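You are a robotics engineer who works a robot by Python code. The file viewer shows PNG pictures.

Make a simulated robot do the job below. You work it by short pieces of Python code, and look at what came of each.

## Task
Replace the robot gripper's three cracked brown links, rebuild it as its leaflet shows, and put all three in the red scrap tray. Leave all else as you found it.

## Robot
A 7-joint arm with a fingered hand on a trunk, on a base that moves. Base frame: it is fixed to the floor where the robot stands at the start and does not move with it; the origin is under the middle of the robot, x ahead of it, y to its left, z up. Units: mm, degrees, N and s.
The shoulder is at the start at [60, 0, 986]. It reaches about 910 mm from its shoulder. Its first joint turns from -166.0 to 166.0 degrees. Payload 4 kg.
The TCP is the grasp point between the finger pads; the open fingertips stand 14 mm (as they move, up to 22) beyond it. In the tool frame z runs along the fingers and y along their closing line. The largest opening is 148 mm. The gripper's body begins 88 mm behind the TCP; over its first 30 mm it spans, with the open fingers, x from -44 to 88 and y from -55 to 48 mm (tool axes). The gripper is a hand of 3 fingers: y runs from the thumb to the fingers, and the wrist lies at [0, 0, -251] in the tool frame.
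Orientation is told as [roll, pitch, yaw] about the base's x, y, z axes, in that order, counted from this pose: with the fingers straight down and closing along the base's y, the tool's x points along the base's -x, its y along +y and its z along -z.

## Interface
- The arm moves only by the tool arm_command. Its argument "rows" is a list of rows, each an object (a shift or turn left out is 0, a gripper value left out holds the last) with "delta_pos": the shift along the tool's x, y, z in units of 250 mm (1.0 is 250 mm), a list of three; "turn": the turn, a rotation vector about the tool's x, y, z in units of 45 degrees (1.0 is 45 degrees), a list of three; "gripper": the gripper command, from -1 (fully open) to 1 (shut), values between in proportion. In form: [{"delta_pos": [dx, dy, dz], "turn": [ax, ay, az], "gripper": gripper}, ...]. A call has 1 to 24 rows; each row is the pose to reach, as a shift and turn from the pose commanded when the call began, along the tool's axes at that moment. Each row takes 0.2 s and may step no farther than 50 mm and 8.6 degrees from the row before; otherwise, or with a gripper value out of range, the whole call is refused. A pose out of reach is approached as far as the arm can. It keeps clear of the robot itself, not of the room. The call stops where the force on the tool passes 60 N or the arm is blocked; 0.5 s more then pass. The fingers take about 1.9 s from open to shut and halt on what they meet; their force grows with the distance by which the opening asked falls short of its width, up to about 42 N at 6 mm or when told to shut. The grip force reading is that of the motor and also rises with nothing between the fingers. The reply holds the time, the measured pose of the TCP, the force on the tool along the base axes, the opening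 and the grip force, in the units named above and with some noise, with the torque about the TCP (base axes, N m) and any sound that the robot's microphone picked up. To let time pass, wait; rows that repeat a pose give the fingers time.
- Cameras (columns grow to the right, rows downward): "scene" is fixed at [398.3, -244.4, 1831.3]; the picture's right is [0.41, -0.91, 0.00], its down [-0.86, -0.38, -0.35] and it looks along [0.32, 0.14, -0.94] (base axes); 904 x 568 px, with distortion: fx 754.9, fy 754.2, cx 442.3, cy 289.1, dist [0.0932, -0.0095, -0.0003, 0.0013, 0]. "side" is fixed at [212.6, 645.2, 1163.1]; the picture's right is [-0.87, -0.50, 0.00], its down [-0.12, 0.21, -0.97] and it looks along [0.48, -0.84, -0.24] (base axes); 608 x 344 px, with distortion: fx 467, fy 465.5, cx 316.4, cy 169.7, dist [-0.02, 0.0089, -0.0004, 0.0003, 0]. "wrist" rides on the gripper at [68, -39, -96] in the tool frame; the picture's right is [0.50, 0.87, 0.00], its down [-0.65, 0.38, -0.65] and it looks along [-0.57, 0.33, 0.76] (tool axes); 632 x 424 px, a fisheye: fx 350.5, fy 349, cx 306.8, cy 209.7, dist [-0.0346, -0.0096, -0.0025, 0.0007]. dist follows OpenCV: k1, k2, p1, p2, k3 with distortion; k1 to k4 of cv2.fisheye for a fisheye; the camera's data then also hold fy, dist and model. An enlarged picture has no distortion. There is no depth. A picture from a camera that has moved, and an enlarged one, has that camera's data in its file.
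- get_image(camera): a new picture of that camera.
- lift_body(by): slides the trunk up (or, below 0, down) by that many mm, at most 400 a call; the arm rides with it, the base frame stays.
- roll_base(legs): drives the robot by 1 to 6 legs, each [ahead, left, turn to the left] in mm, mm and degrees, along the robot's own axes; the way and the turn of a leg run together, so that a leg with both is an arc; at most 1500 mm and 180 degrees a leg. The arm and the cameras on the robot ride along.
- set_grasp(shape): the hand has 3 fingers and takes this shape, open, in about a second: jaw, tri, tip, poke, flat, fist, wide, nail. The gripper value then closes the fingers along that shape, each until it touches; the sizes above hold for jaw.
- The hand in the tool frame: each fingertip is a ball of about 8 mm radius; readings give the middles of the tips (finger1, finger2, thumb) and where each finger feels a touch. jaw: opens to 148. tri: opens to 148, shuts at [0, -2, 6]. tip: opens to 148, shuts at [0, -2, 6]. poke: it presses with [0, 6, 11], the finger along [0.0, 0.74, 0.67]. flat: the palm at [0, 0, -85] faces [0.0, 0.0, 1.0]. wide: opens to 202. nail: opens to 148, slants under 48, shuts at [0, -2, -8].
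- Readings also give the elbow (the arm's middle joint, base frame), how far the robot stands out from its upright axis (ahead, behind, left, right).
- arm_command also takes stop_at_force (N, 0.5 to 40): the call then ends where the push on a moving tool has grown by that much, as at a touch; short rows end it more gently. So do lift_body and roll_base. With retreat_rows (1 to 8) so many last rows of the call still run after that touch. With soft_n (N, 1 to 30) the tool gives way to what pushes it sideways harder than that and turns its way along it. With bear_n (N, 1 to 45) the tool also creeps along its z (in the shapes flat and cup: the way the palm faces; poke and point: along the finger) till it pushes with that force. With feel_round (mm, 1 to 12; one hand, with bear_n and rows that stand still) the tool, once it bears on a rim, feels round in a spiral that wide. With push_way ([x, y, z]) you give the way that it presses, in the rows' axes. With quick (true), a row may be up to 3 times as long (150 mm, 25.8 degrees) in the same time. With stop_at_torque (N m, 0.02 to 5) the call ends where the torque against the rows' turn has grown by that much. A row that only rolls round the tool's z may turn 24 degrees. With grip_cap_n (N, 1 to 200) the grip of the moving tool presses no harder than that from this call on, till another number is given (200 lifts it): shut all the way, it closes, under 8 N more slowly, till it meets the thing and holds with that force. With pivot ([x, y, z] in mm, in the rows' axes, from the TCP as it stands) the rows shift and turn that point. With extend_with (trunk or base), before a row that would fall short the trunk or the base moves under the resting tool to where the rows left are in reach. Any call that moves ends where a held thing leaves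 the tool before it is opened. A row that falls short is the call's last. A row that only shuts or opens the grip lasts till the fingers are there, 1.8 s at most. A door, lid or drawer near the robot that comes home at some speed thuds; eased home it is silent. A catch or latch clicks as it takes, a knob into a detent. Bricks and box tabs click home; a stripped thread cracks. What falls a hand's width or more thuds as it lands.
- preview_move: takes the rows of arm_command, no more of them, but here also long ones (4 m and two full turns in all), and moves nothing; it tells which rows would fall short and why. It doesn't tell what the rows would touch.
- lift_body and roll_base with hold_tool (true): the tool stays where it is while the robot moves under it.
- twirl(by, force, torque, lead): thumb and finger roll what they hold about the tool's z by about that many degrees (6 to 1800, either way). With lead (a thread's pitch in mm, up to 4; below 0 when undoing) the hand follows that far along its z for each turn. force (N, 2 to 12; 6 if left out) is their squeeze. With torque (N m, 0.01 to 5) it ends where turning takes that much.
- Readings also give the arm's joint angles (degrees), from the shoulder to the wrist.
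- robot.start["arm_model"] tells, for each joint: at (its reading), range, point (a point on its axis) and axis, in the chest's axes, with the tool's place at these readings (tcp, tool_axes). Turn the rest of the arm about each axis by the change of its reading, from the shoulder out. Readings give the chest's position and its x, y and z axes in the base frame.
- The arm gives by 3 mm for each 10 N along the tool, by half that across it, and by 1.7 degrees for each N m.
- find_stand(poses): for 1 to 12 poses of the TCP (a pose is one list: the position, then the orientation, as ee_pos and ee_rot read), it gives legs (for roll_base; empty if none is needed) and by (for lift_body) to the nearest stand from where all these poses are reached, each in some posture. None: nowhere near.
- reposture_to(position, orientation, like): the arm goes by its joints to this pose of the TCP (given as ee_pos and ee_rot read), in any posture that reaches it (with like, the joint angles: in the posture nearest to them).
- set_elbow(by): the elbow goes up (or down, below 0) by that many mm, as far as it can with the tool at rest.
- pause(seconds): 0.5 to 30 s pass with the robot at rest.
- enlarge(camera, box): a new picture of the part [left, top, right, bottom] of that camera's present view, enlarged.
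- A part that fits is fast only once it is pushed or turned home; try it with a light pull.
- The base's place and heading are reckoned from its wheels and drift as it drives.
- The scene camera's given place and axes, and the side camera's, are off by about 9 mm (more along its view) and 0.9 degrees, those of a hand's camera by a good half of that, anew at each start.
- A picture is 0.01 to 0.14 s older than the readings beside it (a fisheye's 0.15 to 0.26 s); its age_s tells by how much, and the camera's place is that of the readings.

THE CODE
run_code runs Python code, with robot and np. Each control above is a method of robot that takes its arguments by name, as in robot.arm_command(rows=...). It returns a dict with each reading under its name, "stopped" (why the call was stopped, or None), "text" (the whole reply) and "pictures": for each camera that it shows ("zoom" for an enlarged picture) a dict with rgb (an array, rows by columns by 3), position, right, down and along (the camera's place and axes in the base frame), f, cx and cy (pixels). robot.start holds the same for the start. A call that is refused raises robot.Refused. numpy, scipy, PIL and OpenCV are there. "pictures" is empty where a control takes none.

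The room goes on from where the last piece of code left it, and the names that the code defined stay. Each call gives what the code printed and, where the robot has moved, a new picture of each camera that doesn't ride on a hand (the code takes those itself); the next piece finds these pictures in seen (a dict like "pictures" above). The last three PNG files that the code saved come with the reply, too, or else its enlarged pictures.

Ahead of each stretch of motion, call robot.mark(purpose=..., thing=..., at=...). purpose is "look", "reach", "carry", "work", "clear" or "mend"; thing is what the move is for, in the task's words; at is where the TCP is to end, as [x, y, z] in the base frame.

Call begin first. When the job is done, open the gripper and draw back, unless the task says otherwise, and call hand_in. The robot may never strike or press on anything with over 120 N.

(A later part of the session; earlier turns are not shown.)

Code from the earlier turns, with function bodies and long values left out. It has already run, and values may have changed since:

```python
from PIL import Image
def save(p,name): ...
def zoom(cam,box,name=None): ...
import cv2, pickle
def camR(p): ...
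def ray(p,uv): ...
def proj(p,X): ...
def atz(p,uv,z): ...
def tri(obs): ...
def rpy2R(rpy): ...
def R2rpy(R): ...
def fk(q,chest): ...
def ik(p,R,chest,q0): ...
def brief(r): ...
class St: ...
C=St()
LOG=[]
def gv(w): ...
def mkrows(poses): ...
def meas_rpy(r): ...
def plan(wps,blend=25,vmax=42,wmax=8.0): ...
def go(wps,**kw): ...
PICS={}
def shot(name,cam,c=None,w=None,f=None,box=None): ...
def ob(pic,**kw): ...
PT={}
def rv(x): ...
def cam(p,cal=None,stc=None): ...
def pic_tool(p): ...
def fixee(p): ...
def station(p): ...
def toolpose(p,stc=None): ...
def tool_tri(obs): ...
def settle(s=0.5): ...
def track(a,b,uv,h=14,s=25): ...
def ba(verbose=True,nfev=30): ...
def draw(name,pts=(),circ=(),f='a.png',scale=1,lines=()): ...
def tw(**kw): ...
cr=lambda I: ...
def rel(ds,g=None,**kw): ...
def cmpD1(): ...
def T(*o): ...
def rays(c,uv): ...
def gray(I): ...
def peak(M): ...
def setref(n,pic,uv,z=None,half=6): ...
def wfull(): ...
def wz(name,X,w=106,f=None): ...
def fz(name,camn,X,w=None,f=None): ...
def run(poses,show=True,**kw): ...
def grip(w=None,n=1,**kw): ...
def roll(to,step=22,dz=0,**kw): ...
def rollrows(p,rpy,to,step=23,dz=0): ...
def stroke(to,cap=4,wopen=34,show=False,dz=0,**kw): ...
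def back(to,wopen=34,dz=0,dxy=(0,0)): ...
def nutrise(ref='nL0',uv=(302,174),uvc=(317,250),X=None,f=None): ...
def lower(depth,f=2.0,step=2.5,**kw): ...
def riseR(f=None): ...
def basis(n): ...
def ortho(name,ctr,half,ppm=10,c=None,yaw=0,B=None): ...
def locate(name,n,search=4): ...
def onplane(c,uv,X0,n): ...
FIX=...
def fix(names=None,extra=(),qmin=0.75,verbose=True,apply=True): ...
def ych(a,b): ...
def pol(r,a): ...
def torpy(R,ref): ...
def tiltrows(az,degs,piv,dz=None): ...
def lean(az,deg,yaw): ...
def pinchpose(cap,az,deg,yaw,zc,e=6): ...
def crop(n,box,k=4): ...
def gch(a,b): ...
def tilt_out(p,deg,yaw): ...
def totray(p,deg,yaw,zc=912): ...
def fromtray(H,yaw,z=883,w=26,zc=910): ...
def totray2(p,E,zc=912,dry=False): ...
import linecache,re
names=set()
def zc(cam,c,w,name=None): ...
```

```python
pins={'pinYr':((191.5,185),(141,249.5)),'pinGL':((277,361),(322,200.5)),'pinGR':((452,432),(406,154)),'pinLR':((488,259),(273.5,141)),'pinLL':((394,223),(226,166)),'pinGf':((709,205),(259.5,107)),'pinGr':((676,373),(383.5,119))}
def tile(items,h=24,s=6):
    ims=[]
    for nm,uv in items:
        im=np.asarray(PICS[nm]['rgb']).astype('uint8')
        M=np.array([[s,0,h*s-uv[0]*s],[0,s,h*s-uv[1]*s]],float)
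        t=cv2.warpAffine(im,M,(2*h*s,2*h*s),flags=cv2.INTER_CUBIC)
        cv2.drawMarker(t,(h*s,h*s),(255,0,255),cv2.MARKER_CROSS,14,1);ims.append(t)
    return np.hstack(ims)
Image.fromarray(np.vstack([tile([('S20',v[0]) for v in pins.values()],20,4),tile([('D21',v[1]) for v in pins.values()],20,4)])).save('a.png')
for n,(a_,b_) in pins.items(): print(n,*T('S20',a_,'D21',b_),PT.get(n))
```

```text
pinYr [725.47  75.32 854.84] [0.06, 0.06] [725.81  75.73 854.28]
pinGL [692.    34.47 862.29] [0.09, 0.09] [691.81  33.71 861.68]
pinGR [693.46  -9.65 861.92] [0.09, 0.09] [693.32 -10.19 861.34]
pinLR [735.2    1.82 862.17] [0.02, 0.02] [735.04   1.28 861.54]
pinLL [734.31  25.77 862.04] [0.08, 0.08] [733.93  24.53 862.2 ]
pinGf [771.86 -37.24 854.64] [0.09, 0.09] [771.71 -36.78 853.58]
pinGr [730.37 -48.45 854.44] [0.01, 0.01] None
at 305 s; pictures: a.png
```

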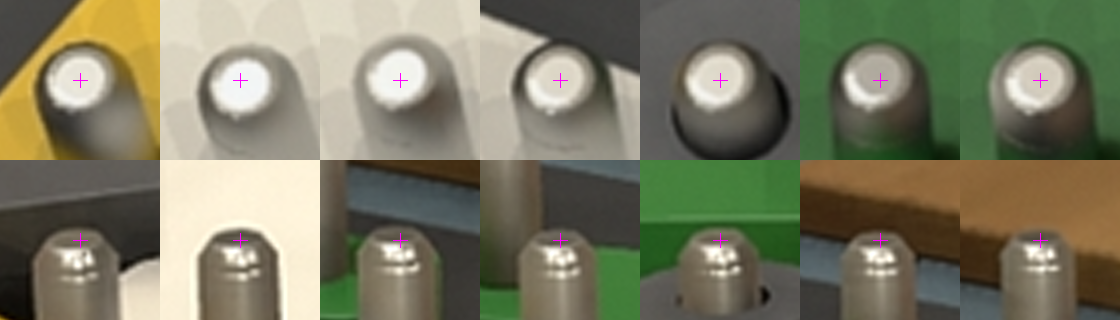

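```python
PT.update(pinYr=np.array([725.6,75.3,854.6]),pinGL=np.array([692.1,34.2,862.0]),pinGR=np.array([693.5,-9.8,862.0]),pinLR=np.array([735.3,1.7,862.0]),pinLL=np.array([734.3,25.6,862.0]),pinGf=np.array([771.9,-37.2,854.6]),pinGr=np.array([730.4,-48.4,854.6]))
robot.mark(purpose='reach',thing='orange spare gear link',at=[699.5,-143.5,848])
e0=C.rpy.copy();E=np.array([0,0,-7.]);H=PT['orHub']
r=go([dict(p=[C.p[0]-8,C.p[1]-3,900],v=18,b=22),dict(p=[830,-235,902],rpy=e0+(E-e0)*0.55,b=60),dict(p=[H[0],H[1],892],rpy=E,w=26,b=14),dict(p=[H[0],H[1],870],v=8)])
settle();fix()
wz('t1',PT['orHub'],140,f='a.png');fz('t2','side',PT['orHub'],110,f='b.png');fz('TR1','scene',np.array([950,-285,840.]),170,f='c.png')
```

```text
t 308.2 cmd [ 699.53 -143.53  870.  ] [ 0.  0. -7.] res [-1.03  1.33  1.8 ] [-0.1 -0.2  0. ] F [-0.7, 0.4, 0.0] M [0.0, 0.0, 0.01] w 24.2 gf 0.1 stop None
    {'fingertips': [[17.6, 9.6, 6.2], [-17.8, 10.2, 5.3], [0.1, -20.7, 5.1]], 'joint angles': [37.9, 19.8, 35.7, 112.5, -14.6, 52.0, -77.9]}
pause: pos [698.8, -142.4, 871.5] [-0.1, -0.2, -7.0] res [-0.73  1.13  1.5 ] F [0.4, 1.1, 0.3] M [-0.01, 0.01, -0.02] w 24.2 0.0 [[17.6, 9.6, 6.2], [-17.8, 10.2, 5.3], [0.1, -20.7, 5.1]]
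fix [ 699.12 -143.22  872.42] [-0.1  -0.16 -6.92] sd [0.25 0.27 0.29] cmd [ 699.53 -143.53  870.  ] [ 0.  0. -7.] corr [ 0.17 -0.03  0.56 -0.    0.01  0.02]
    [('grHole', 0.89, 0.1), ('blHub', 0.93, 0.1), ('lf1', 1.0, 0.3), ('lf6', 0.99, 0.0), ('lf7', 1.0, 0.1)]
at 309 s; pictures: scene, side, a.png, b.png, c.png
```

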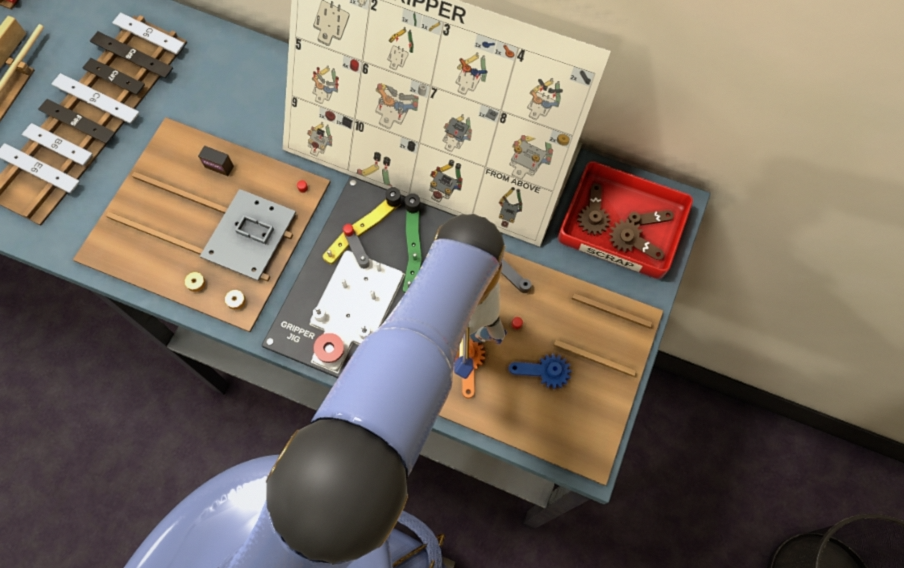

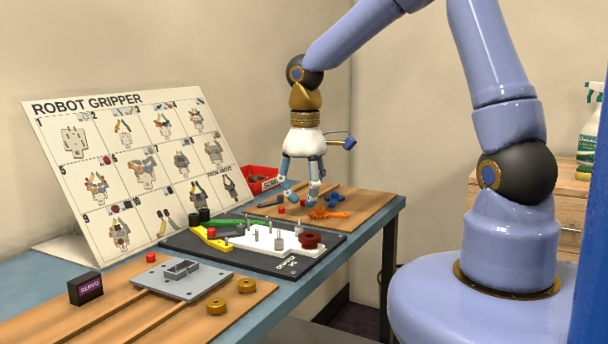

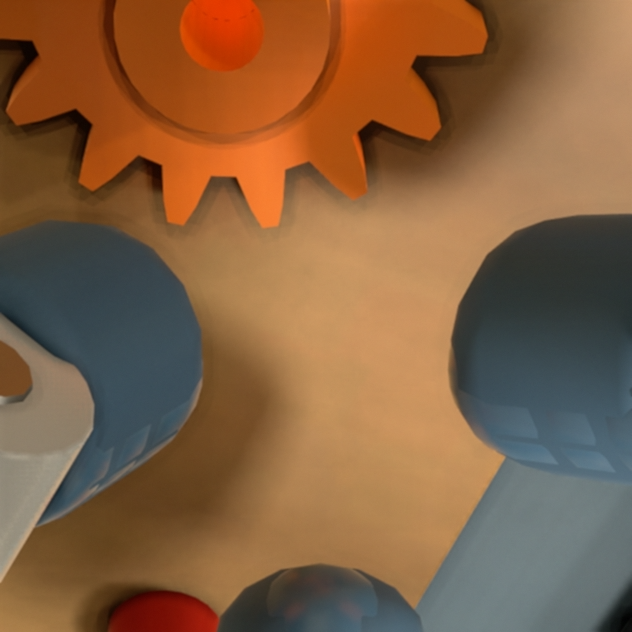

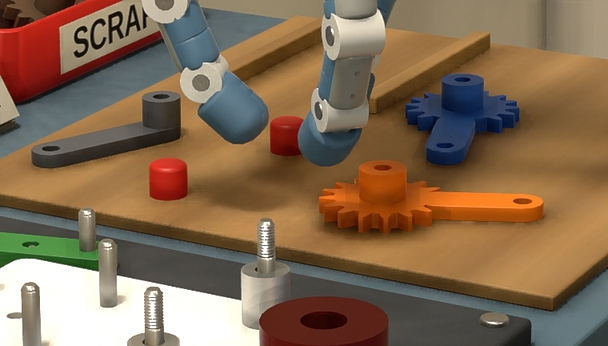

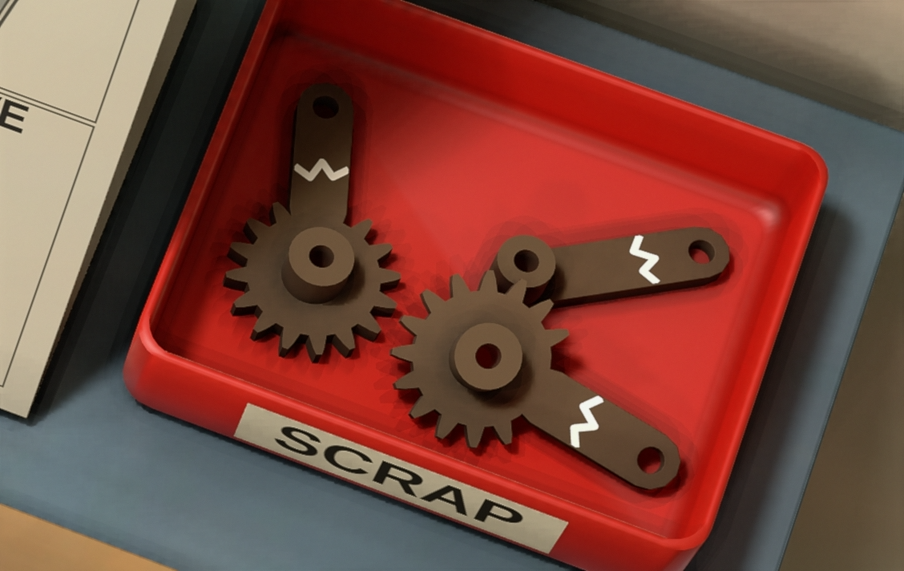

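```python
print(LOG[-2]['r']['text'])
print(atz(cam('t2'),(383,167),845.3),atz(cam('t2'),(523,201),833.45))
shot('t3','wrist',f='a.png');fz('t4','scene',np.array([710,-180,840.]),190,f='b.png')
draw('t2',pts=[PT[n] for n in ['orHub','orHole','blHub','blHole','grHub','grHole','pinGL','pinGR','pinGr']]+[np.array([758,-140,839.7]),np.array([745,-208,839.7])],f='c.png',scale=1.5)
```

```text
time_s: 308.2
ee_pos: [698.5, -142.2, 871.8]
ee_rot: [-0.1, -0.2, -7.0]
wrist_force: [-0.7, 0.4, 0.0]
moment: [0.0, 0.0, 0.01]
gripper_width: 24.2
gripper_force: 0.1
shape: jaw
fingertips: [[17.6, 9.6, 6.2], [-17.8, 10.2, 5.3], [0.1, -20.7, 5.1]]
joint angles: [37.9, 19.8, 35.7, 112.5, -14.6, 52.0, -77.9]
elbow: [422.3, -159.5, 1293.2]
joints allow a turn about the tool's z of: [270.0, -130.0]
trunk travel left (down, up): [-422.0, 168.0]
robot x, y, heading: [235.4, -84.5, 0.4]
stands out: [523.0, 351.0, 314.0, 314.0]
chest position: [237.1, -87.9, 986.2]
chest axes: [[1.0, -0.0007, 0.0], [0.0007, 1.0, -0.0001], [0.0, 0.0001, 1.0]]
[ 675.89 -162.86  845.3 ] [ 627.55 -184.79  833.45]
at 309 s; pictures: a.png, b.png, c.png
```

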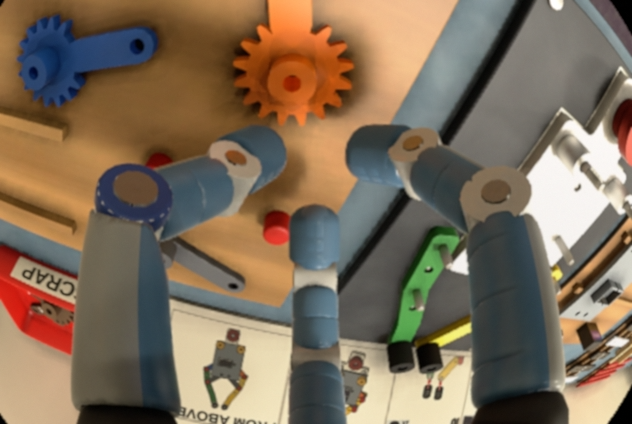

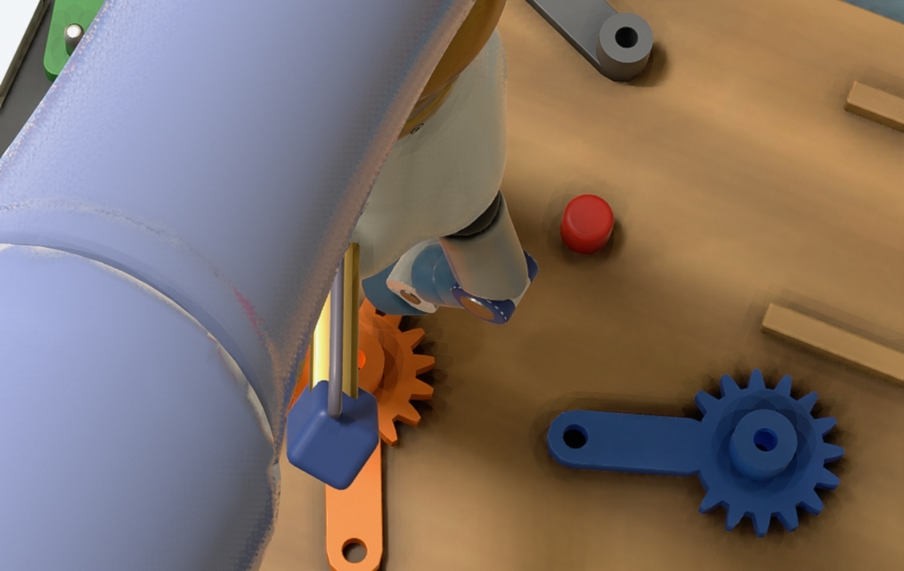

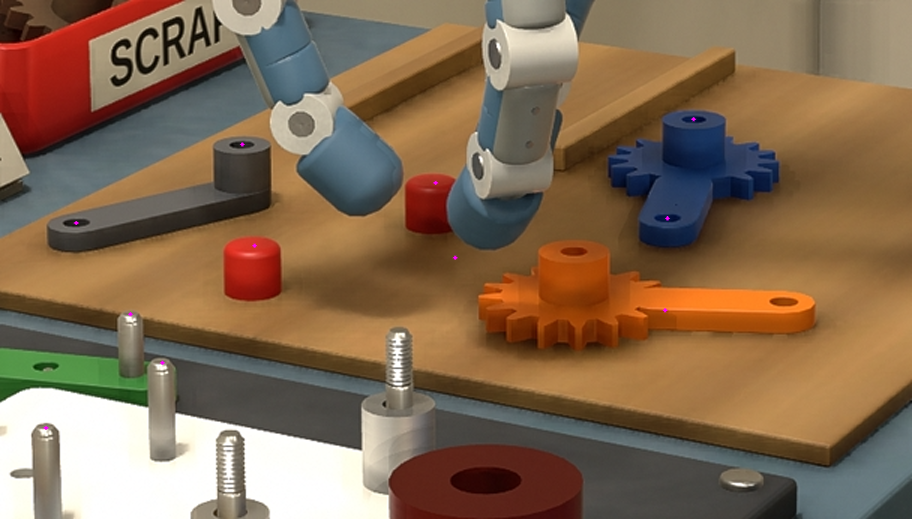

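```python
wfull();wz('t1',np.array([675.9,-162.9,845.3]),106,f='a.png')
fz('t5','scene',np.array([650,-175,840.]),150,f='b.png')
print(proj(cam('t1'),np.array([675.9,-162.9,845.3])), proj(cam('t5'),np.array([627.55,-184.79,833.45])))
print(atz(cam('t4'),(354,550),833.45))
```

```text
[321.94 341.51] [453.2  398.35]
[ 627.62 -184.81  833.45]
at 309 s; pictures: a.png, b.png
```

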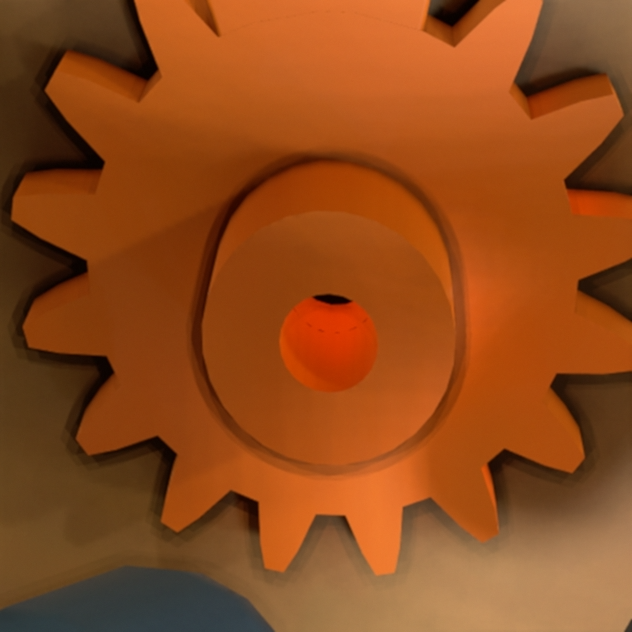

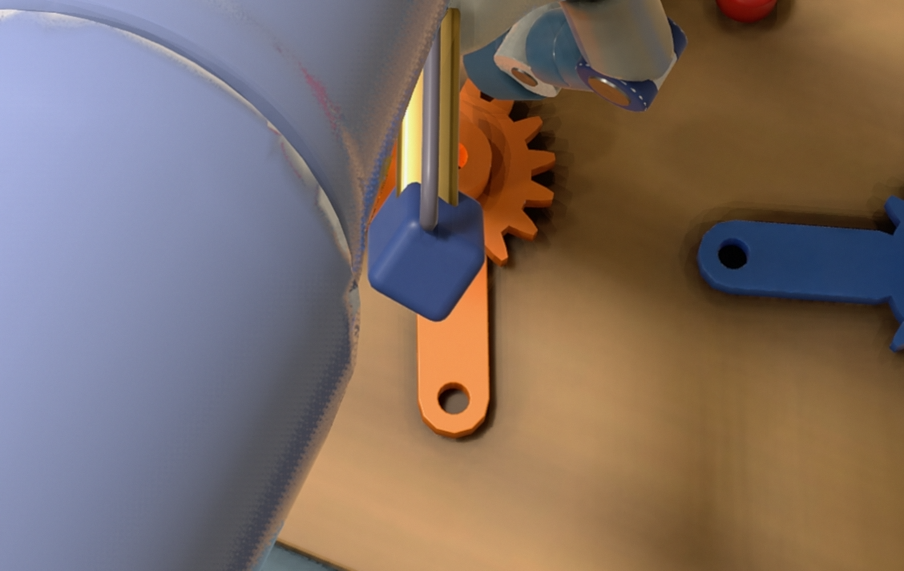

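```python
H=atz(cam('t1'),(328.5,342.5),845.3);print(H,T('t1',(328.5,342.5),'t2',(383,167)))
for n in ['orHub','orHole']: FIX.remove(n)
PT['orHub']=H;PT['orHole']=np.array([627.6,-184.8,833.45])
robot.mark(purpose='reach',thing='orange spare gear link',at=[H[0],H[1],848.3])
r=go([dict(p=[H[0],H[1],868],yaw=-6,v=14,b=5),dict(p=[H[0],H[1],848.3],v=7)])
settle();fix();wz('t1',H,140,f='a.png');fz('t2','side',H,101,f='b.png')
```

```text
[ 675.78 -162.45  845.3 ] (array([ 675.7 , -162.48,  845.46]), [0.03, 0.03])
t 310.5 cmd [ 675.78 -162.45  848.3 ] [ 0.  0. -6.] res [ 1.62  0.85 -1.4 ] [-0.1 -0.2 -0.1] F [-0.3, 0.1, 2.7] M [-0.01, 0.07, 0.0] w 24.4 gf 0.1 stop None
    {'fingertips': [[17.6, 9.6, 6.2], [-17.8, 10.2, 5.3], [0.1, -20.7, 5.1]], 'touch': [[16.9, 9.3, 14.7], None, [2.0, -23.3, 15.1]], 'joint angles': [40.9, 19.3, 34.6, 118.2, -15.0, 46.5, -81.5]}
pause: pos [677.5, -161.7, 846.8] [-0.2, -0.2, -6.1] res [ 1.72  0.75 -1.5 ] F [0.0, -0.3, 3.2] M [-0.02, 0.0, -0.02] w 25.1 0.1 [[17.6, 9.6, 6.2], [-17.8, 10.2, 5.3], [0.1, -20.7, 5.1]]
fix [ 675.84 -162.64  848.25] [-0.15 -0.18 -6.07] sd [0.22 0.2  0.19] cmd [ 675.78 -162.45  848.3 ] [ 0.  0. -6.] corr [-1.   -0.54  0.63  0.   -0.03  0.01]
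    [('rRR', 0.97, 0.1), ('grHole', 0.88, 0.2), ('blHub', 0.87, 0.1), ('grHub', 0.91, 0.1)]
at 311 s; pictures: scene, side, a.png, b.png
```

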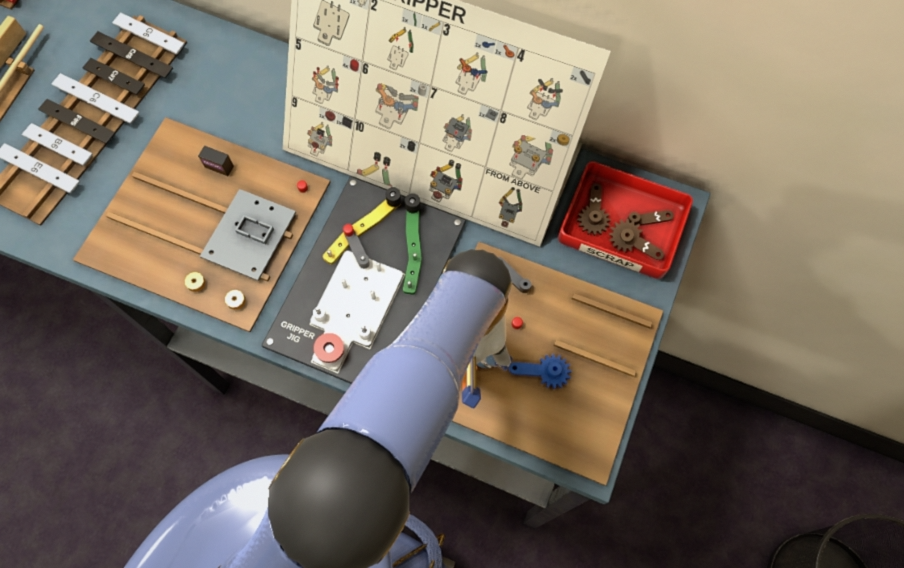

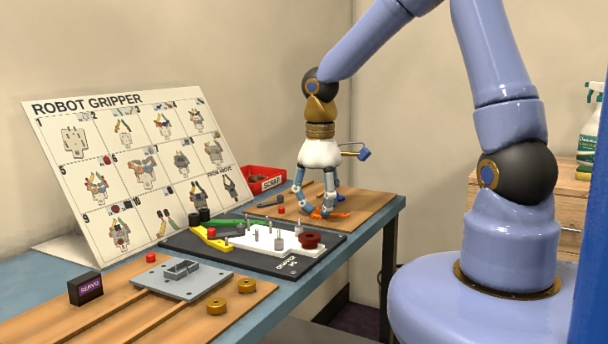

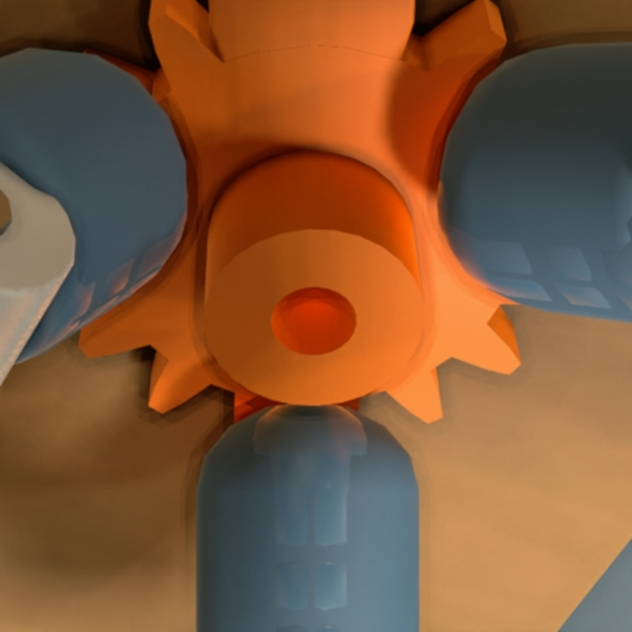

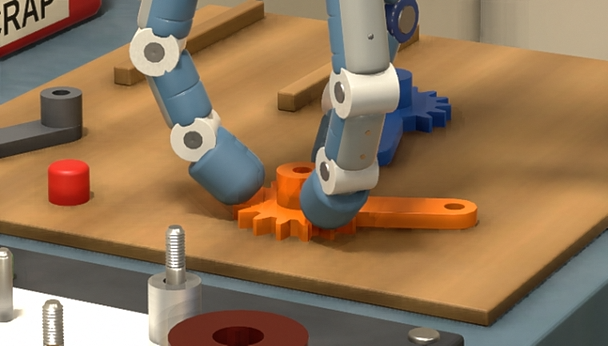

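```python
p_=C.p+[0,0,0.6]
r=run([(p_,C.rpy.copy(),1.0)]*3,grip_cap_n=3)
fix(apply=False)
BH=[262,132,368,238];BA=[262,0,368,106]
shot('ohH','wrist',box=BH,f='a.png');shot('ohA','wrist',box=BA,f='b.png');fz('t2','side',H+[-15,-8,0],101,f='c.png')
```

```text
t 312.1 cmd [ 675.84 -162.64  848.85] [ 0.  0. -6.] res [ 1.56  0.94 -2.35] [-0.1 -0.2 -0.1] F [-0.1, 0.0, 1.6] M [-0.01, 0.0, 0.01] w 15.0 gf 3.4 stop None
    {'mean force': [0.16, -0.29, 1.83], 'fingertips': [[15.0, 9.0, 6.5], [-12.1, 7.1, 5.5], [-0.9, -14.0, 6.6]], 'touch': [[9.9, 5.4, 6.7], [-4.2, 5.4, 4.7], [1.0, -9.9, 7.6]], 'joint angles': [40.9, 19.3, 34.5, 118.2, -15.1, 46.4, -81.4]}
fix [ 676.19 -162.56  848.08] [-0.11 -0.2  -6.04] sd [0.22 0.24 0.22] cmd [ 675.84 -162.64  848.85] [ 0.  0. -6.] corr [-0.56 -0.48  0.74 -0.01 -0.04  0.03]
    [('rRR', 0.97, 0.1), ('grHole', 0.88, 0.3), ('blHub', 0.86, 0.1)]
at 312 s; pictures: scene, side, a.png, b.png, c.png
```

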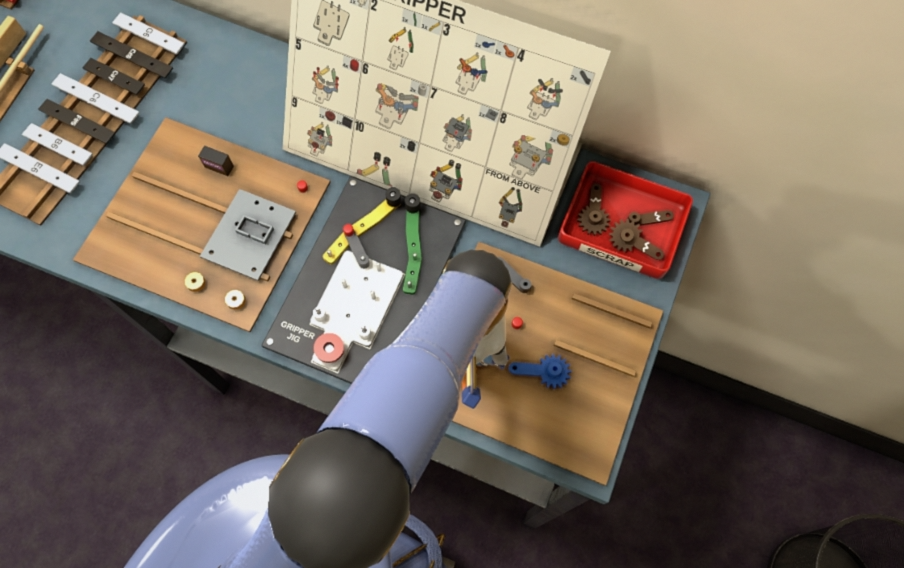

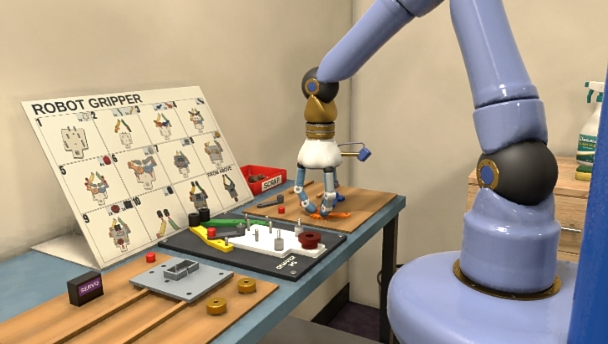

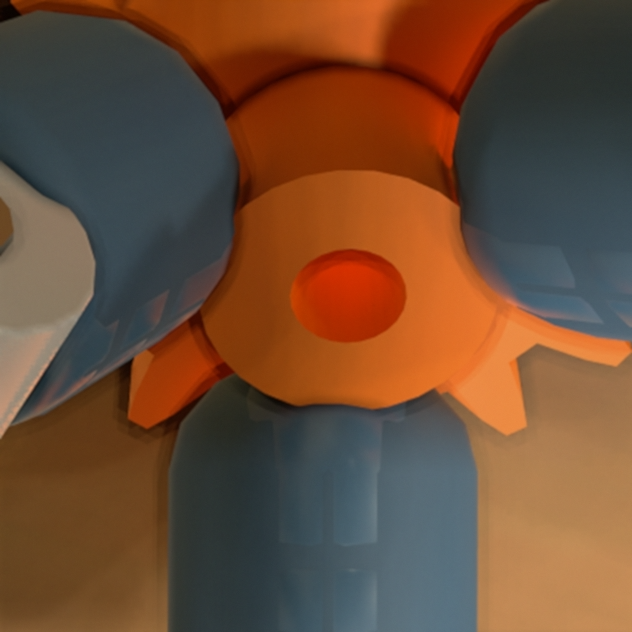

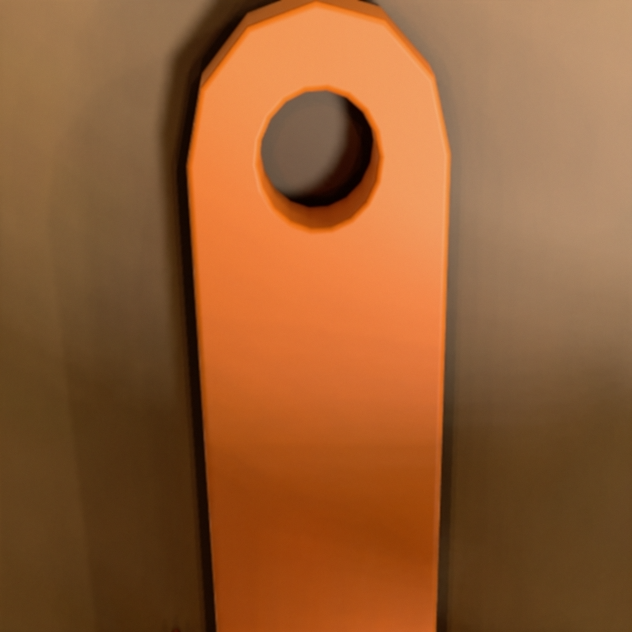

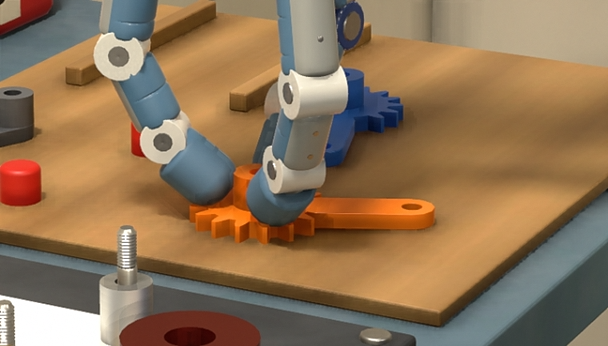

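```python
def intool(name,X):
    a,R=toolpose(PICS[name]);return R.T@(np.array(X)-a)
hH=atz(cam('ohH'),(348,295.5),845.3);hA=atz(cam('ohA'),(318,158.5),833.45)
print(hH,hA,np.linalg.norm((hH-hA)[:2]),'side',atz(cam('t2'),(411,206.5),833.45))
tH,tA=intool('ohH',hH),intool('ohA',hA);print(tH,tA)
def place_pose(tH,tA,PH,PA,yaw0):
    R=rpy2R([0,0,yaw0]);d=R@(tA-tH);D=PA-PH
    yaw=yaw0+(np.degrees(np.arctan2(D[1],D[0])-np.arctan2(d[1],d[0]))+180)%360-180
    R=rpy2R([0,0,yaw]);m=R@(tA+tH)/2;return ((PH+PA)/2-m)[:2],yaw
xy,yw=place_pose(tH,tA,PT['pinGL'],PT['pinYr'],-160);print(xy,yw)
def carry_wps(xy,yw,zt=905,zh=887):
    e0=C.rpy.copy()
    return [dict(p=C.p+[0,0,12],v=7,b=3),dict(p=[C.p[0],C.p[1],zt],yaw=e0[2]+(yw-e0[2])*0.12,v=20,b=25),dict(p=[xy[0],xy[1],zt],yaw=yw,b=8),dict(p=[xy[0],xy[1],zh],v=7)]
ps=plan(carry_wps(xy,yw));print(len(ps));print(robot.preview_move(rows=mkrows(ps[:24]))['text'][:300])
print(LOG[-1]['r']['joints allow a turn about the tool\'s z of'])
```

```text
[ 673.39 -161.91  845.3 ] [ 625.8  -185.45  833.45] 53.09166714518653 side [ 626.36 -185.55  833.45]
[2.87 0.36 2.77] [ 47.75 -28.04  14.51]
[689.24  33.59] -161.49838870746814
25
every row is in reach
fingertips at the last pose, as now bent (base frame): [[706.0, 30.0, 881.0], [680.0, 23.0, 882.0], [685.0, 47.0, 881.0]]
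[320.0, -130.0]
at 312 s; pictures: scene, side
```

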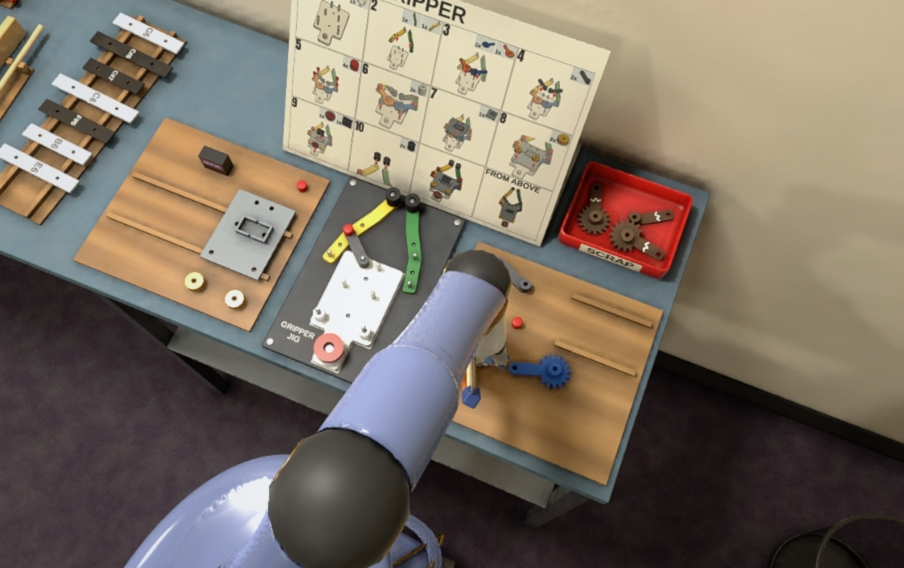

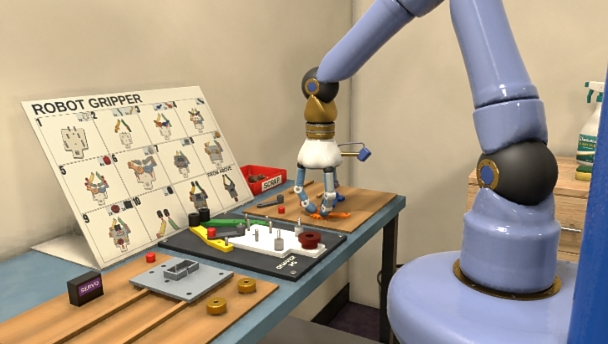

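```python
robot.mark(purpose='carry',thing='orange gear link onto the left gear pin and yellow finger pin',at=[xy[0],xy[1],861])
print(len(plan(carry_wps(xy,yw),wmax=8.45)))
r=go(carry_wps(xy,yw),wmax=8.45)
settle();fix()
shot('t1','wrist',box=BH);shot('t3','wrist',box=BA,f='b.png');fz('t2','side',np.array([708,50,862.]),101,f='c.png');shot('t0','wrist',f='a.png')
print('hub',track('ohH','t1',(348,295),50,30),'arm',track('ohA','t3',(318,158),100,40))
```

```text
24
t 317.3 cmd [689.24  33.59 887.  ] [   0.     0.  -161.5] res [-0.54  0.81 -2.9 ] [-0.1  0.   0.2] F [-0.2, 0.0, -0.5] M [0.02, 0.0, -0.03] w 14.6 gf 3.1 stop None
    {'fingertips': [[15.8, 8.2, 6.4], [-12.1, 7.1, 5.5], [-0.9, -14.0, 6.6]], 'touch': [[9.8, 5.9, 5.9], [-4.4, 5.2, 4.4], [1.0, -8.2, 5.8]], 'joint angles': [1.2, 17.3, 21.6, 110.2, -7.6, 53.9, 95.2]}
pause: pos [688.6, 34.2, 884.3] [-0.1, 0.0, -161.3] res [-0.64  0.61 -2.7 ] F [1.3, 0.3, 0.9] M [0.02, 0.02, 0.0] w 14.6 3.1 [[15.8, 8.2, 6.4], [-12.1, 7.1, 5.5], [-0.9, -14.0, 6.6]]
fix [689.34  33.9  885.65] [  -0.15    0.01 -161.26] sd [0.47 0.27 0.4 ] cmd [689.24  33.59 887.  ] [   0.     0.  -161.5] corr [0.81 0.48 0.12 0.02 0.01 0.1 ]
    [('txtG', 0.93, 0.4), ('rRL', 0.9, 0.2), ('grHub', 0.98, 0.3)]
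hub (array([342.96, 300.75]), np.float32(0.6468652)) arm (array([292.66, 171.96]), np.float32(0.7176504))
at 318 s; pictures: scene, side, b.png, c.png, a.png
```

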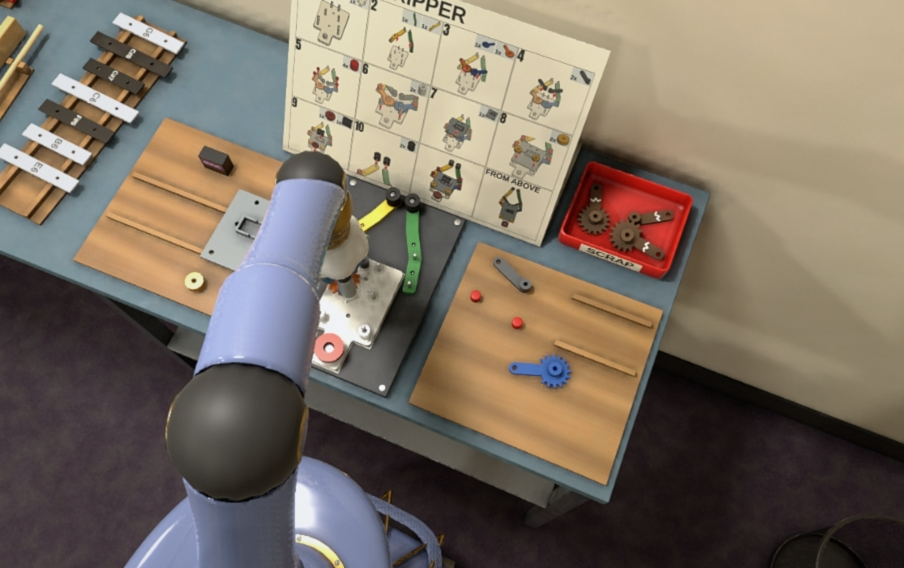

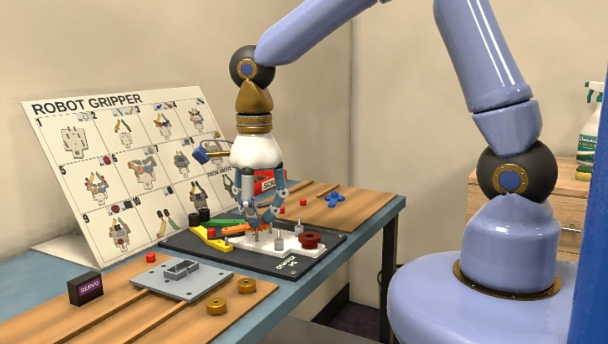

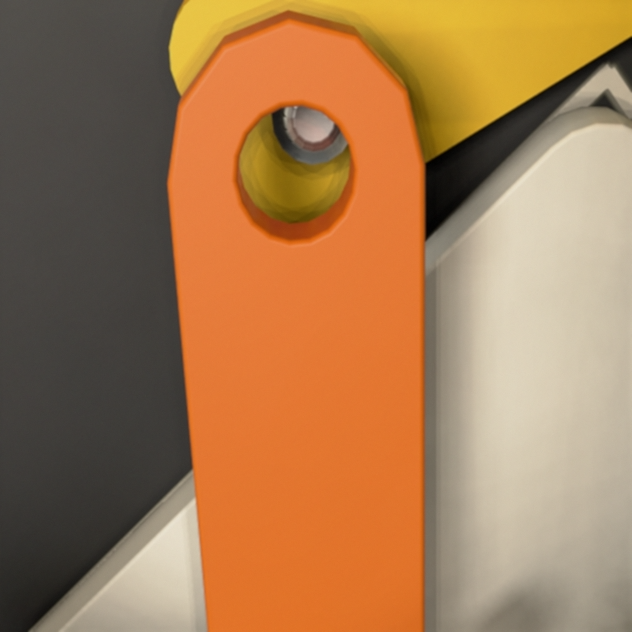

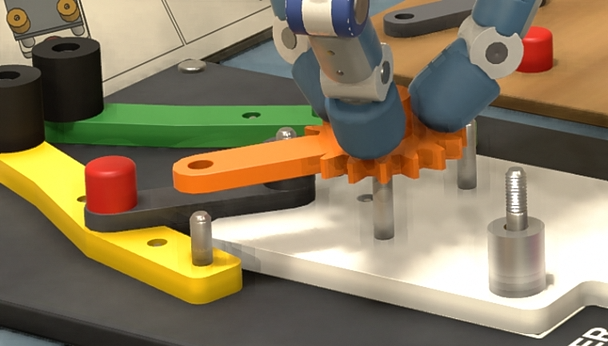

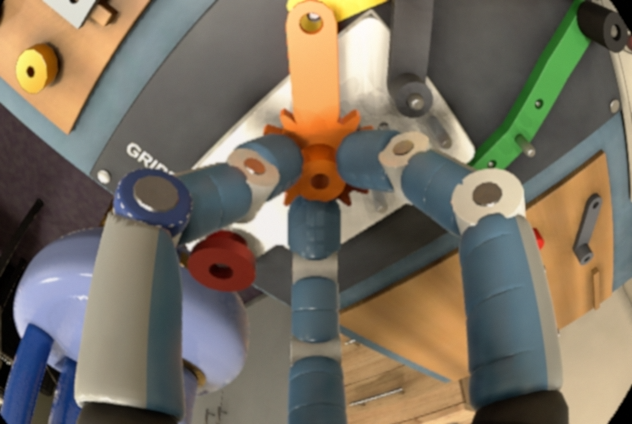

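```python
A_,e=T('t3',(295,171),'t2',(200,164.5));print('arm hole',A_,e)
P_,e=T('t3',(311,125),'t2',(200.5,213));print('pin',P_,e)
a_,R_=toolpose(PICS['t1'])
print('pred',a_+R_@tH,a_+R_@tA)
for dz in (-0.5,0,0.5):
    H_=atz(cam('t1'),(343,300.7),(a_+R_@tH)[2]+dz);print('hub',H_,np.linalg.norm((H_-A_)[:2]))
fz('t4','scene',np.array([700,20,862.]),150,f='a.png')
draw('t2',pts=[PT['pinGL']-[0,0,z_] for z_ in (0,10,22)]+[PT['pinYr'],PT['pinLL']],circ=[(H_-[0,0,12],24),(H_-[0,0,18],24)],f='b.png',scale=1.6)
Image.fromarray(np.asarray(PICS['t1']['rgb'])).save('c.png')
```

```text
arm hole [724.01  76.14 870.15] [0.08, 0.08]
pin [725.18  75.43 855.02] [0.26, 0.26]
pred [692.16  34.49 882.88] [725.54  75.83 871.22]
hub [691.47  34.09 882.38] 53.16931703632272
hub [691.69  34.39 882.88] 52.79928435497723
hub [691.92  34.68 883.38] 52.4292520004991
at 318 s; pictures: a.png, b.png, c.png
```

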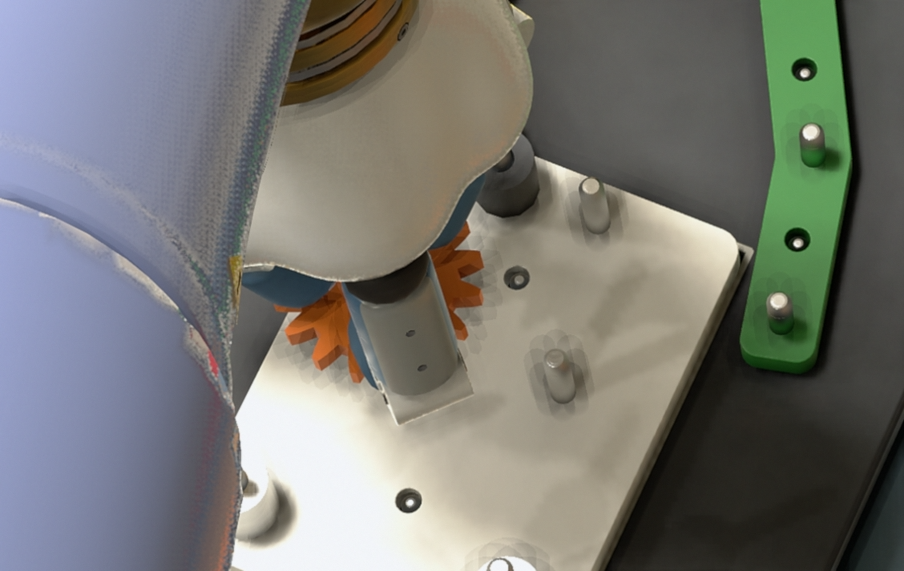

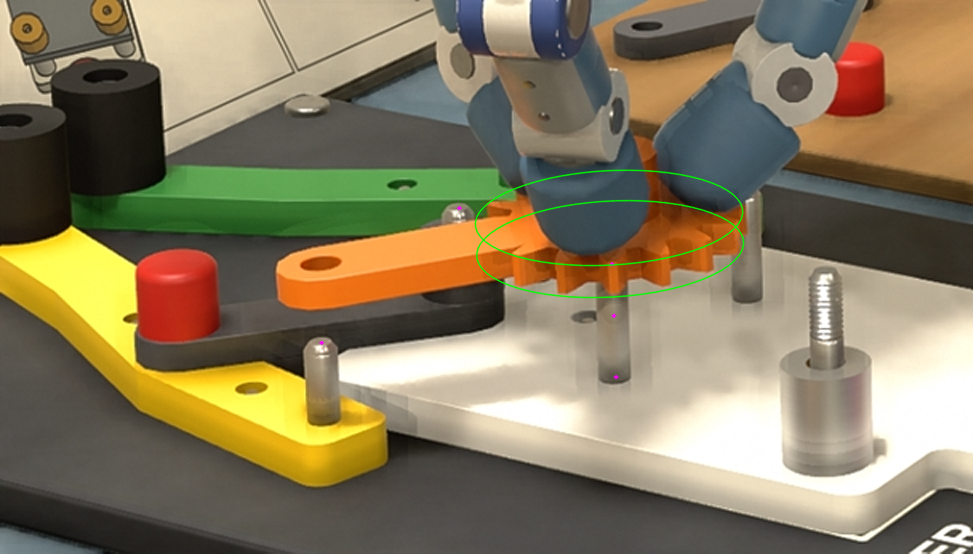

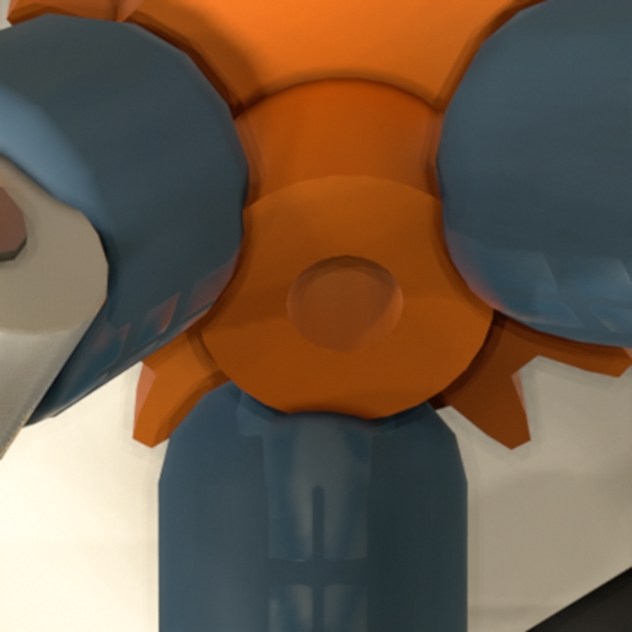

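```python
tH2,tA2=intool('t1',[691.5,34.1,882.6]),intool('t3',A_)
xy,yw=place_pose(tH2,tA2,PT['pinGL'],np.array([725.35,75.4,854.6]),-161);yw=yw+(C.rpy[2]-R2rpy(R_)[2]);print(xy,yw)
z0=C.p[2]
r=go([dict(p=[xy[0],xy[1],z0-1],yaw=yw,v=2,b=0.5),dict(p=[xy[0],xy[1],z0-24],v=3.5)],stop_at_force=3)
fz('t2','side',np.array([708,50,855.]),101,f='b.png');shot('t0','wrist',f='a.png')
```

```text
[689.88  33.98] -162.6616758789427
t 319.9 cmd [689.88  33.98 861.65] [   0.      0.   -162.66] res [ 0.22  0.12 -0.55] [-0.2   0.    0.26] F [0.3, 0.2, -0.6] M [-0.01, 0.01, 0.0] w 14.6 gf 2.9 stop None
    {'fingertips': [[15.8, 8.2, 6.4], [-12.1, 7.1, 5.5], [-0.9, -14.0, 6.6]], 'touch': [[10.3, 3.8, 6.1], [-5.1, 6.1, 4.6], [0.9, -7.6, 5.9]], 'joint angles': [0.4, 19.6, 20.7, 111.8, -8.6, 50.1, 97.0]}
at 320 s; pictures: scene, side, b.png, a.png
```

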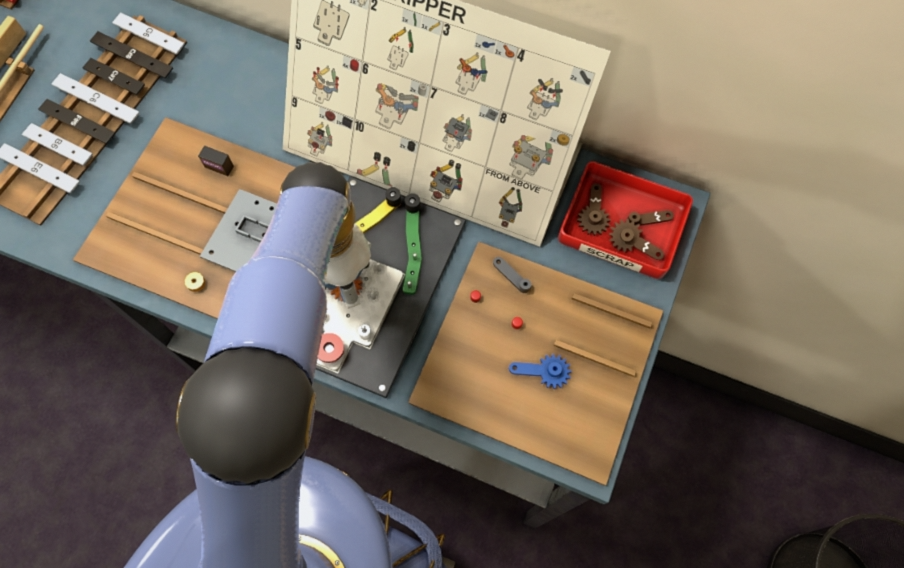

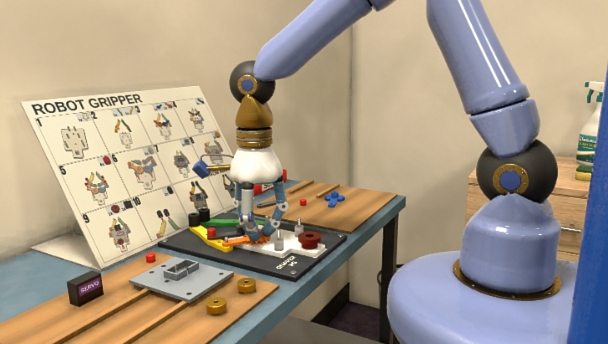

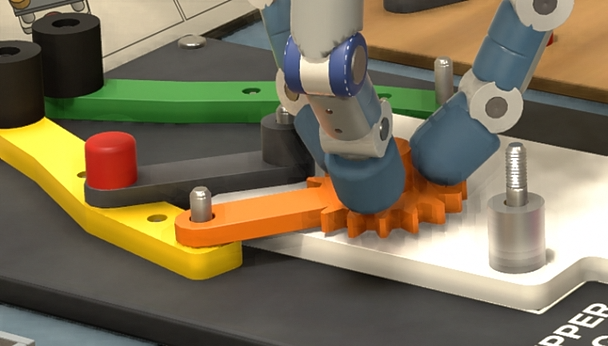

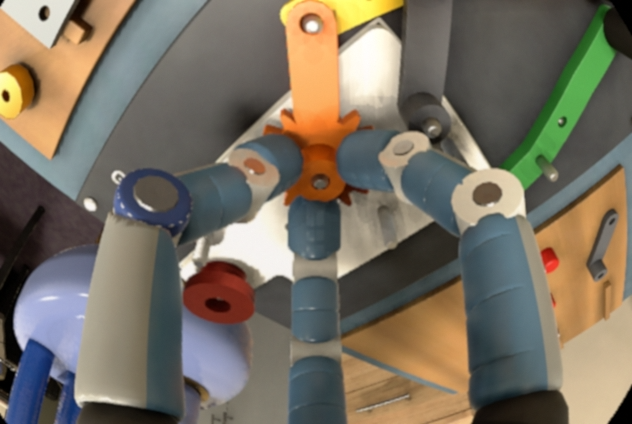

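```python
robot.mark(purpose='clear',thing='orange gear link',at=[C.p[0],C.p[1],900])
r=grip(25.5,n=1)
fz('t5','side',np.array([708,50,855.]),101)
H=PT['blHub']
robot.mark(purpose='reach',thing='blue spare gear link',at=[H[0],H[1],848.8])
r=go([dict(p=C.p+[0,0,18],v=7,b=2),dict(p=[C.p[0],C.p[1],903],v=18,b=16),dict(p=[H[0],H[1],896],yaw=-83,w=26,b=14),dict(p=[H[0],H[1],871],v=8)])
settle();fix(names=[n for n in FIX if not n.startswith('bl')]+['gh1','gh2'])
wz('t1',H,140,f='a.png');fz('t2','side',H,101,f='b.png');shot('S21','scene',(372,268),150,f='c.png')
```

```text
t 321.0 cmd [689.88  33.98 861.65] [   0.      0.   -162.66] res [ 0.32  0.12 -0.75] [-0.2   0.    0.26] F [0.2, 0.5, 0.2] M [0.01, 0.01, -0.01] w 24.4 gf 0.0 stop None
    {'mean force': [-0.1, 0.13, -0.05], 'fingertips': [[17.8, 9.6, 6.2], [-17.5, 10.0, 4.9], [0.0, -20.6, 6.3]], 'joint angles': [0.4, 19.6, 20.6, 111.8, -8.6, 50.0, 97.0]}
t 325.0 cmd [ 703.38 -278.69  871.  ] [  0.   0. -83.] res [-0.88  1.19 -2.1 ] [0.  0.2 0.1] F [-0.1, -0.1, 0.4] M [0.0, 0.03, 0.05] w 24.5 gf 0.1 stop None
    {'fingertips': [[17.8, 9.6, 6.2], [-17.5, 10.0, 4.9], [0.0, -20.6, 6.3]], 'joint angles': [42.0, 24.5, 21.3, 102.9, -10.5, 54.7, -23.4]}
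pause: pos [702.5, -277.4, 869.0] [0.0, 0.2, -82.9] res [-0.88  1.29 -2.  ] F [0.3, 0.6, 0.3] M [-0.01, 0.02, 0.0] w 24.5 0.1 [[17.8, 9.6, 6.2], [-17.5, 10.0, 4.9], [0.0, -20.6, 6.3]]
fix [ 702.42 -277.59  871.19] [ -0.02   0.15 -82.98] sd [1.07 0.35 0.91] cmd [ 703.38 -278.69  871.  ] [  0.   0. -83.] corr [ 0.46  0.33  0.66  0.   -0.01 -0.  ]
    [('grHub', 0.99, 0.0)]
at 326 s; pictures: scene, side, a.png, b.png, c.png
```

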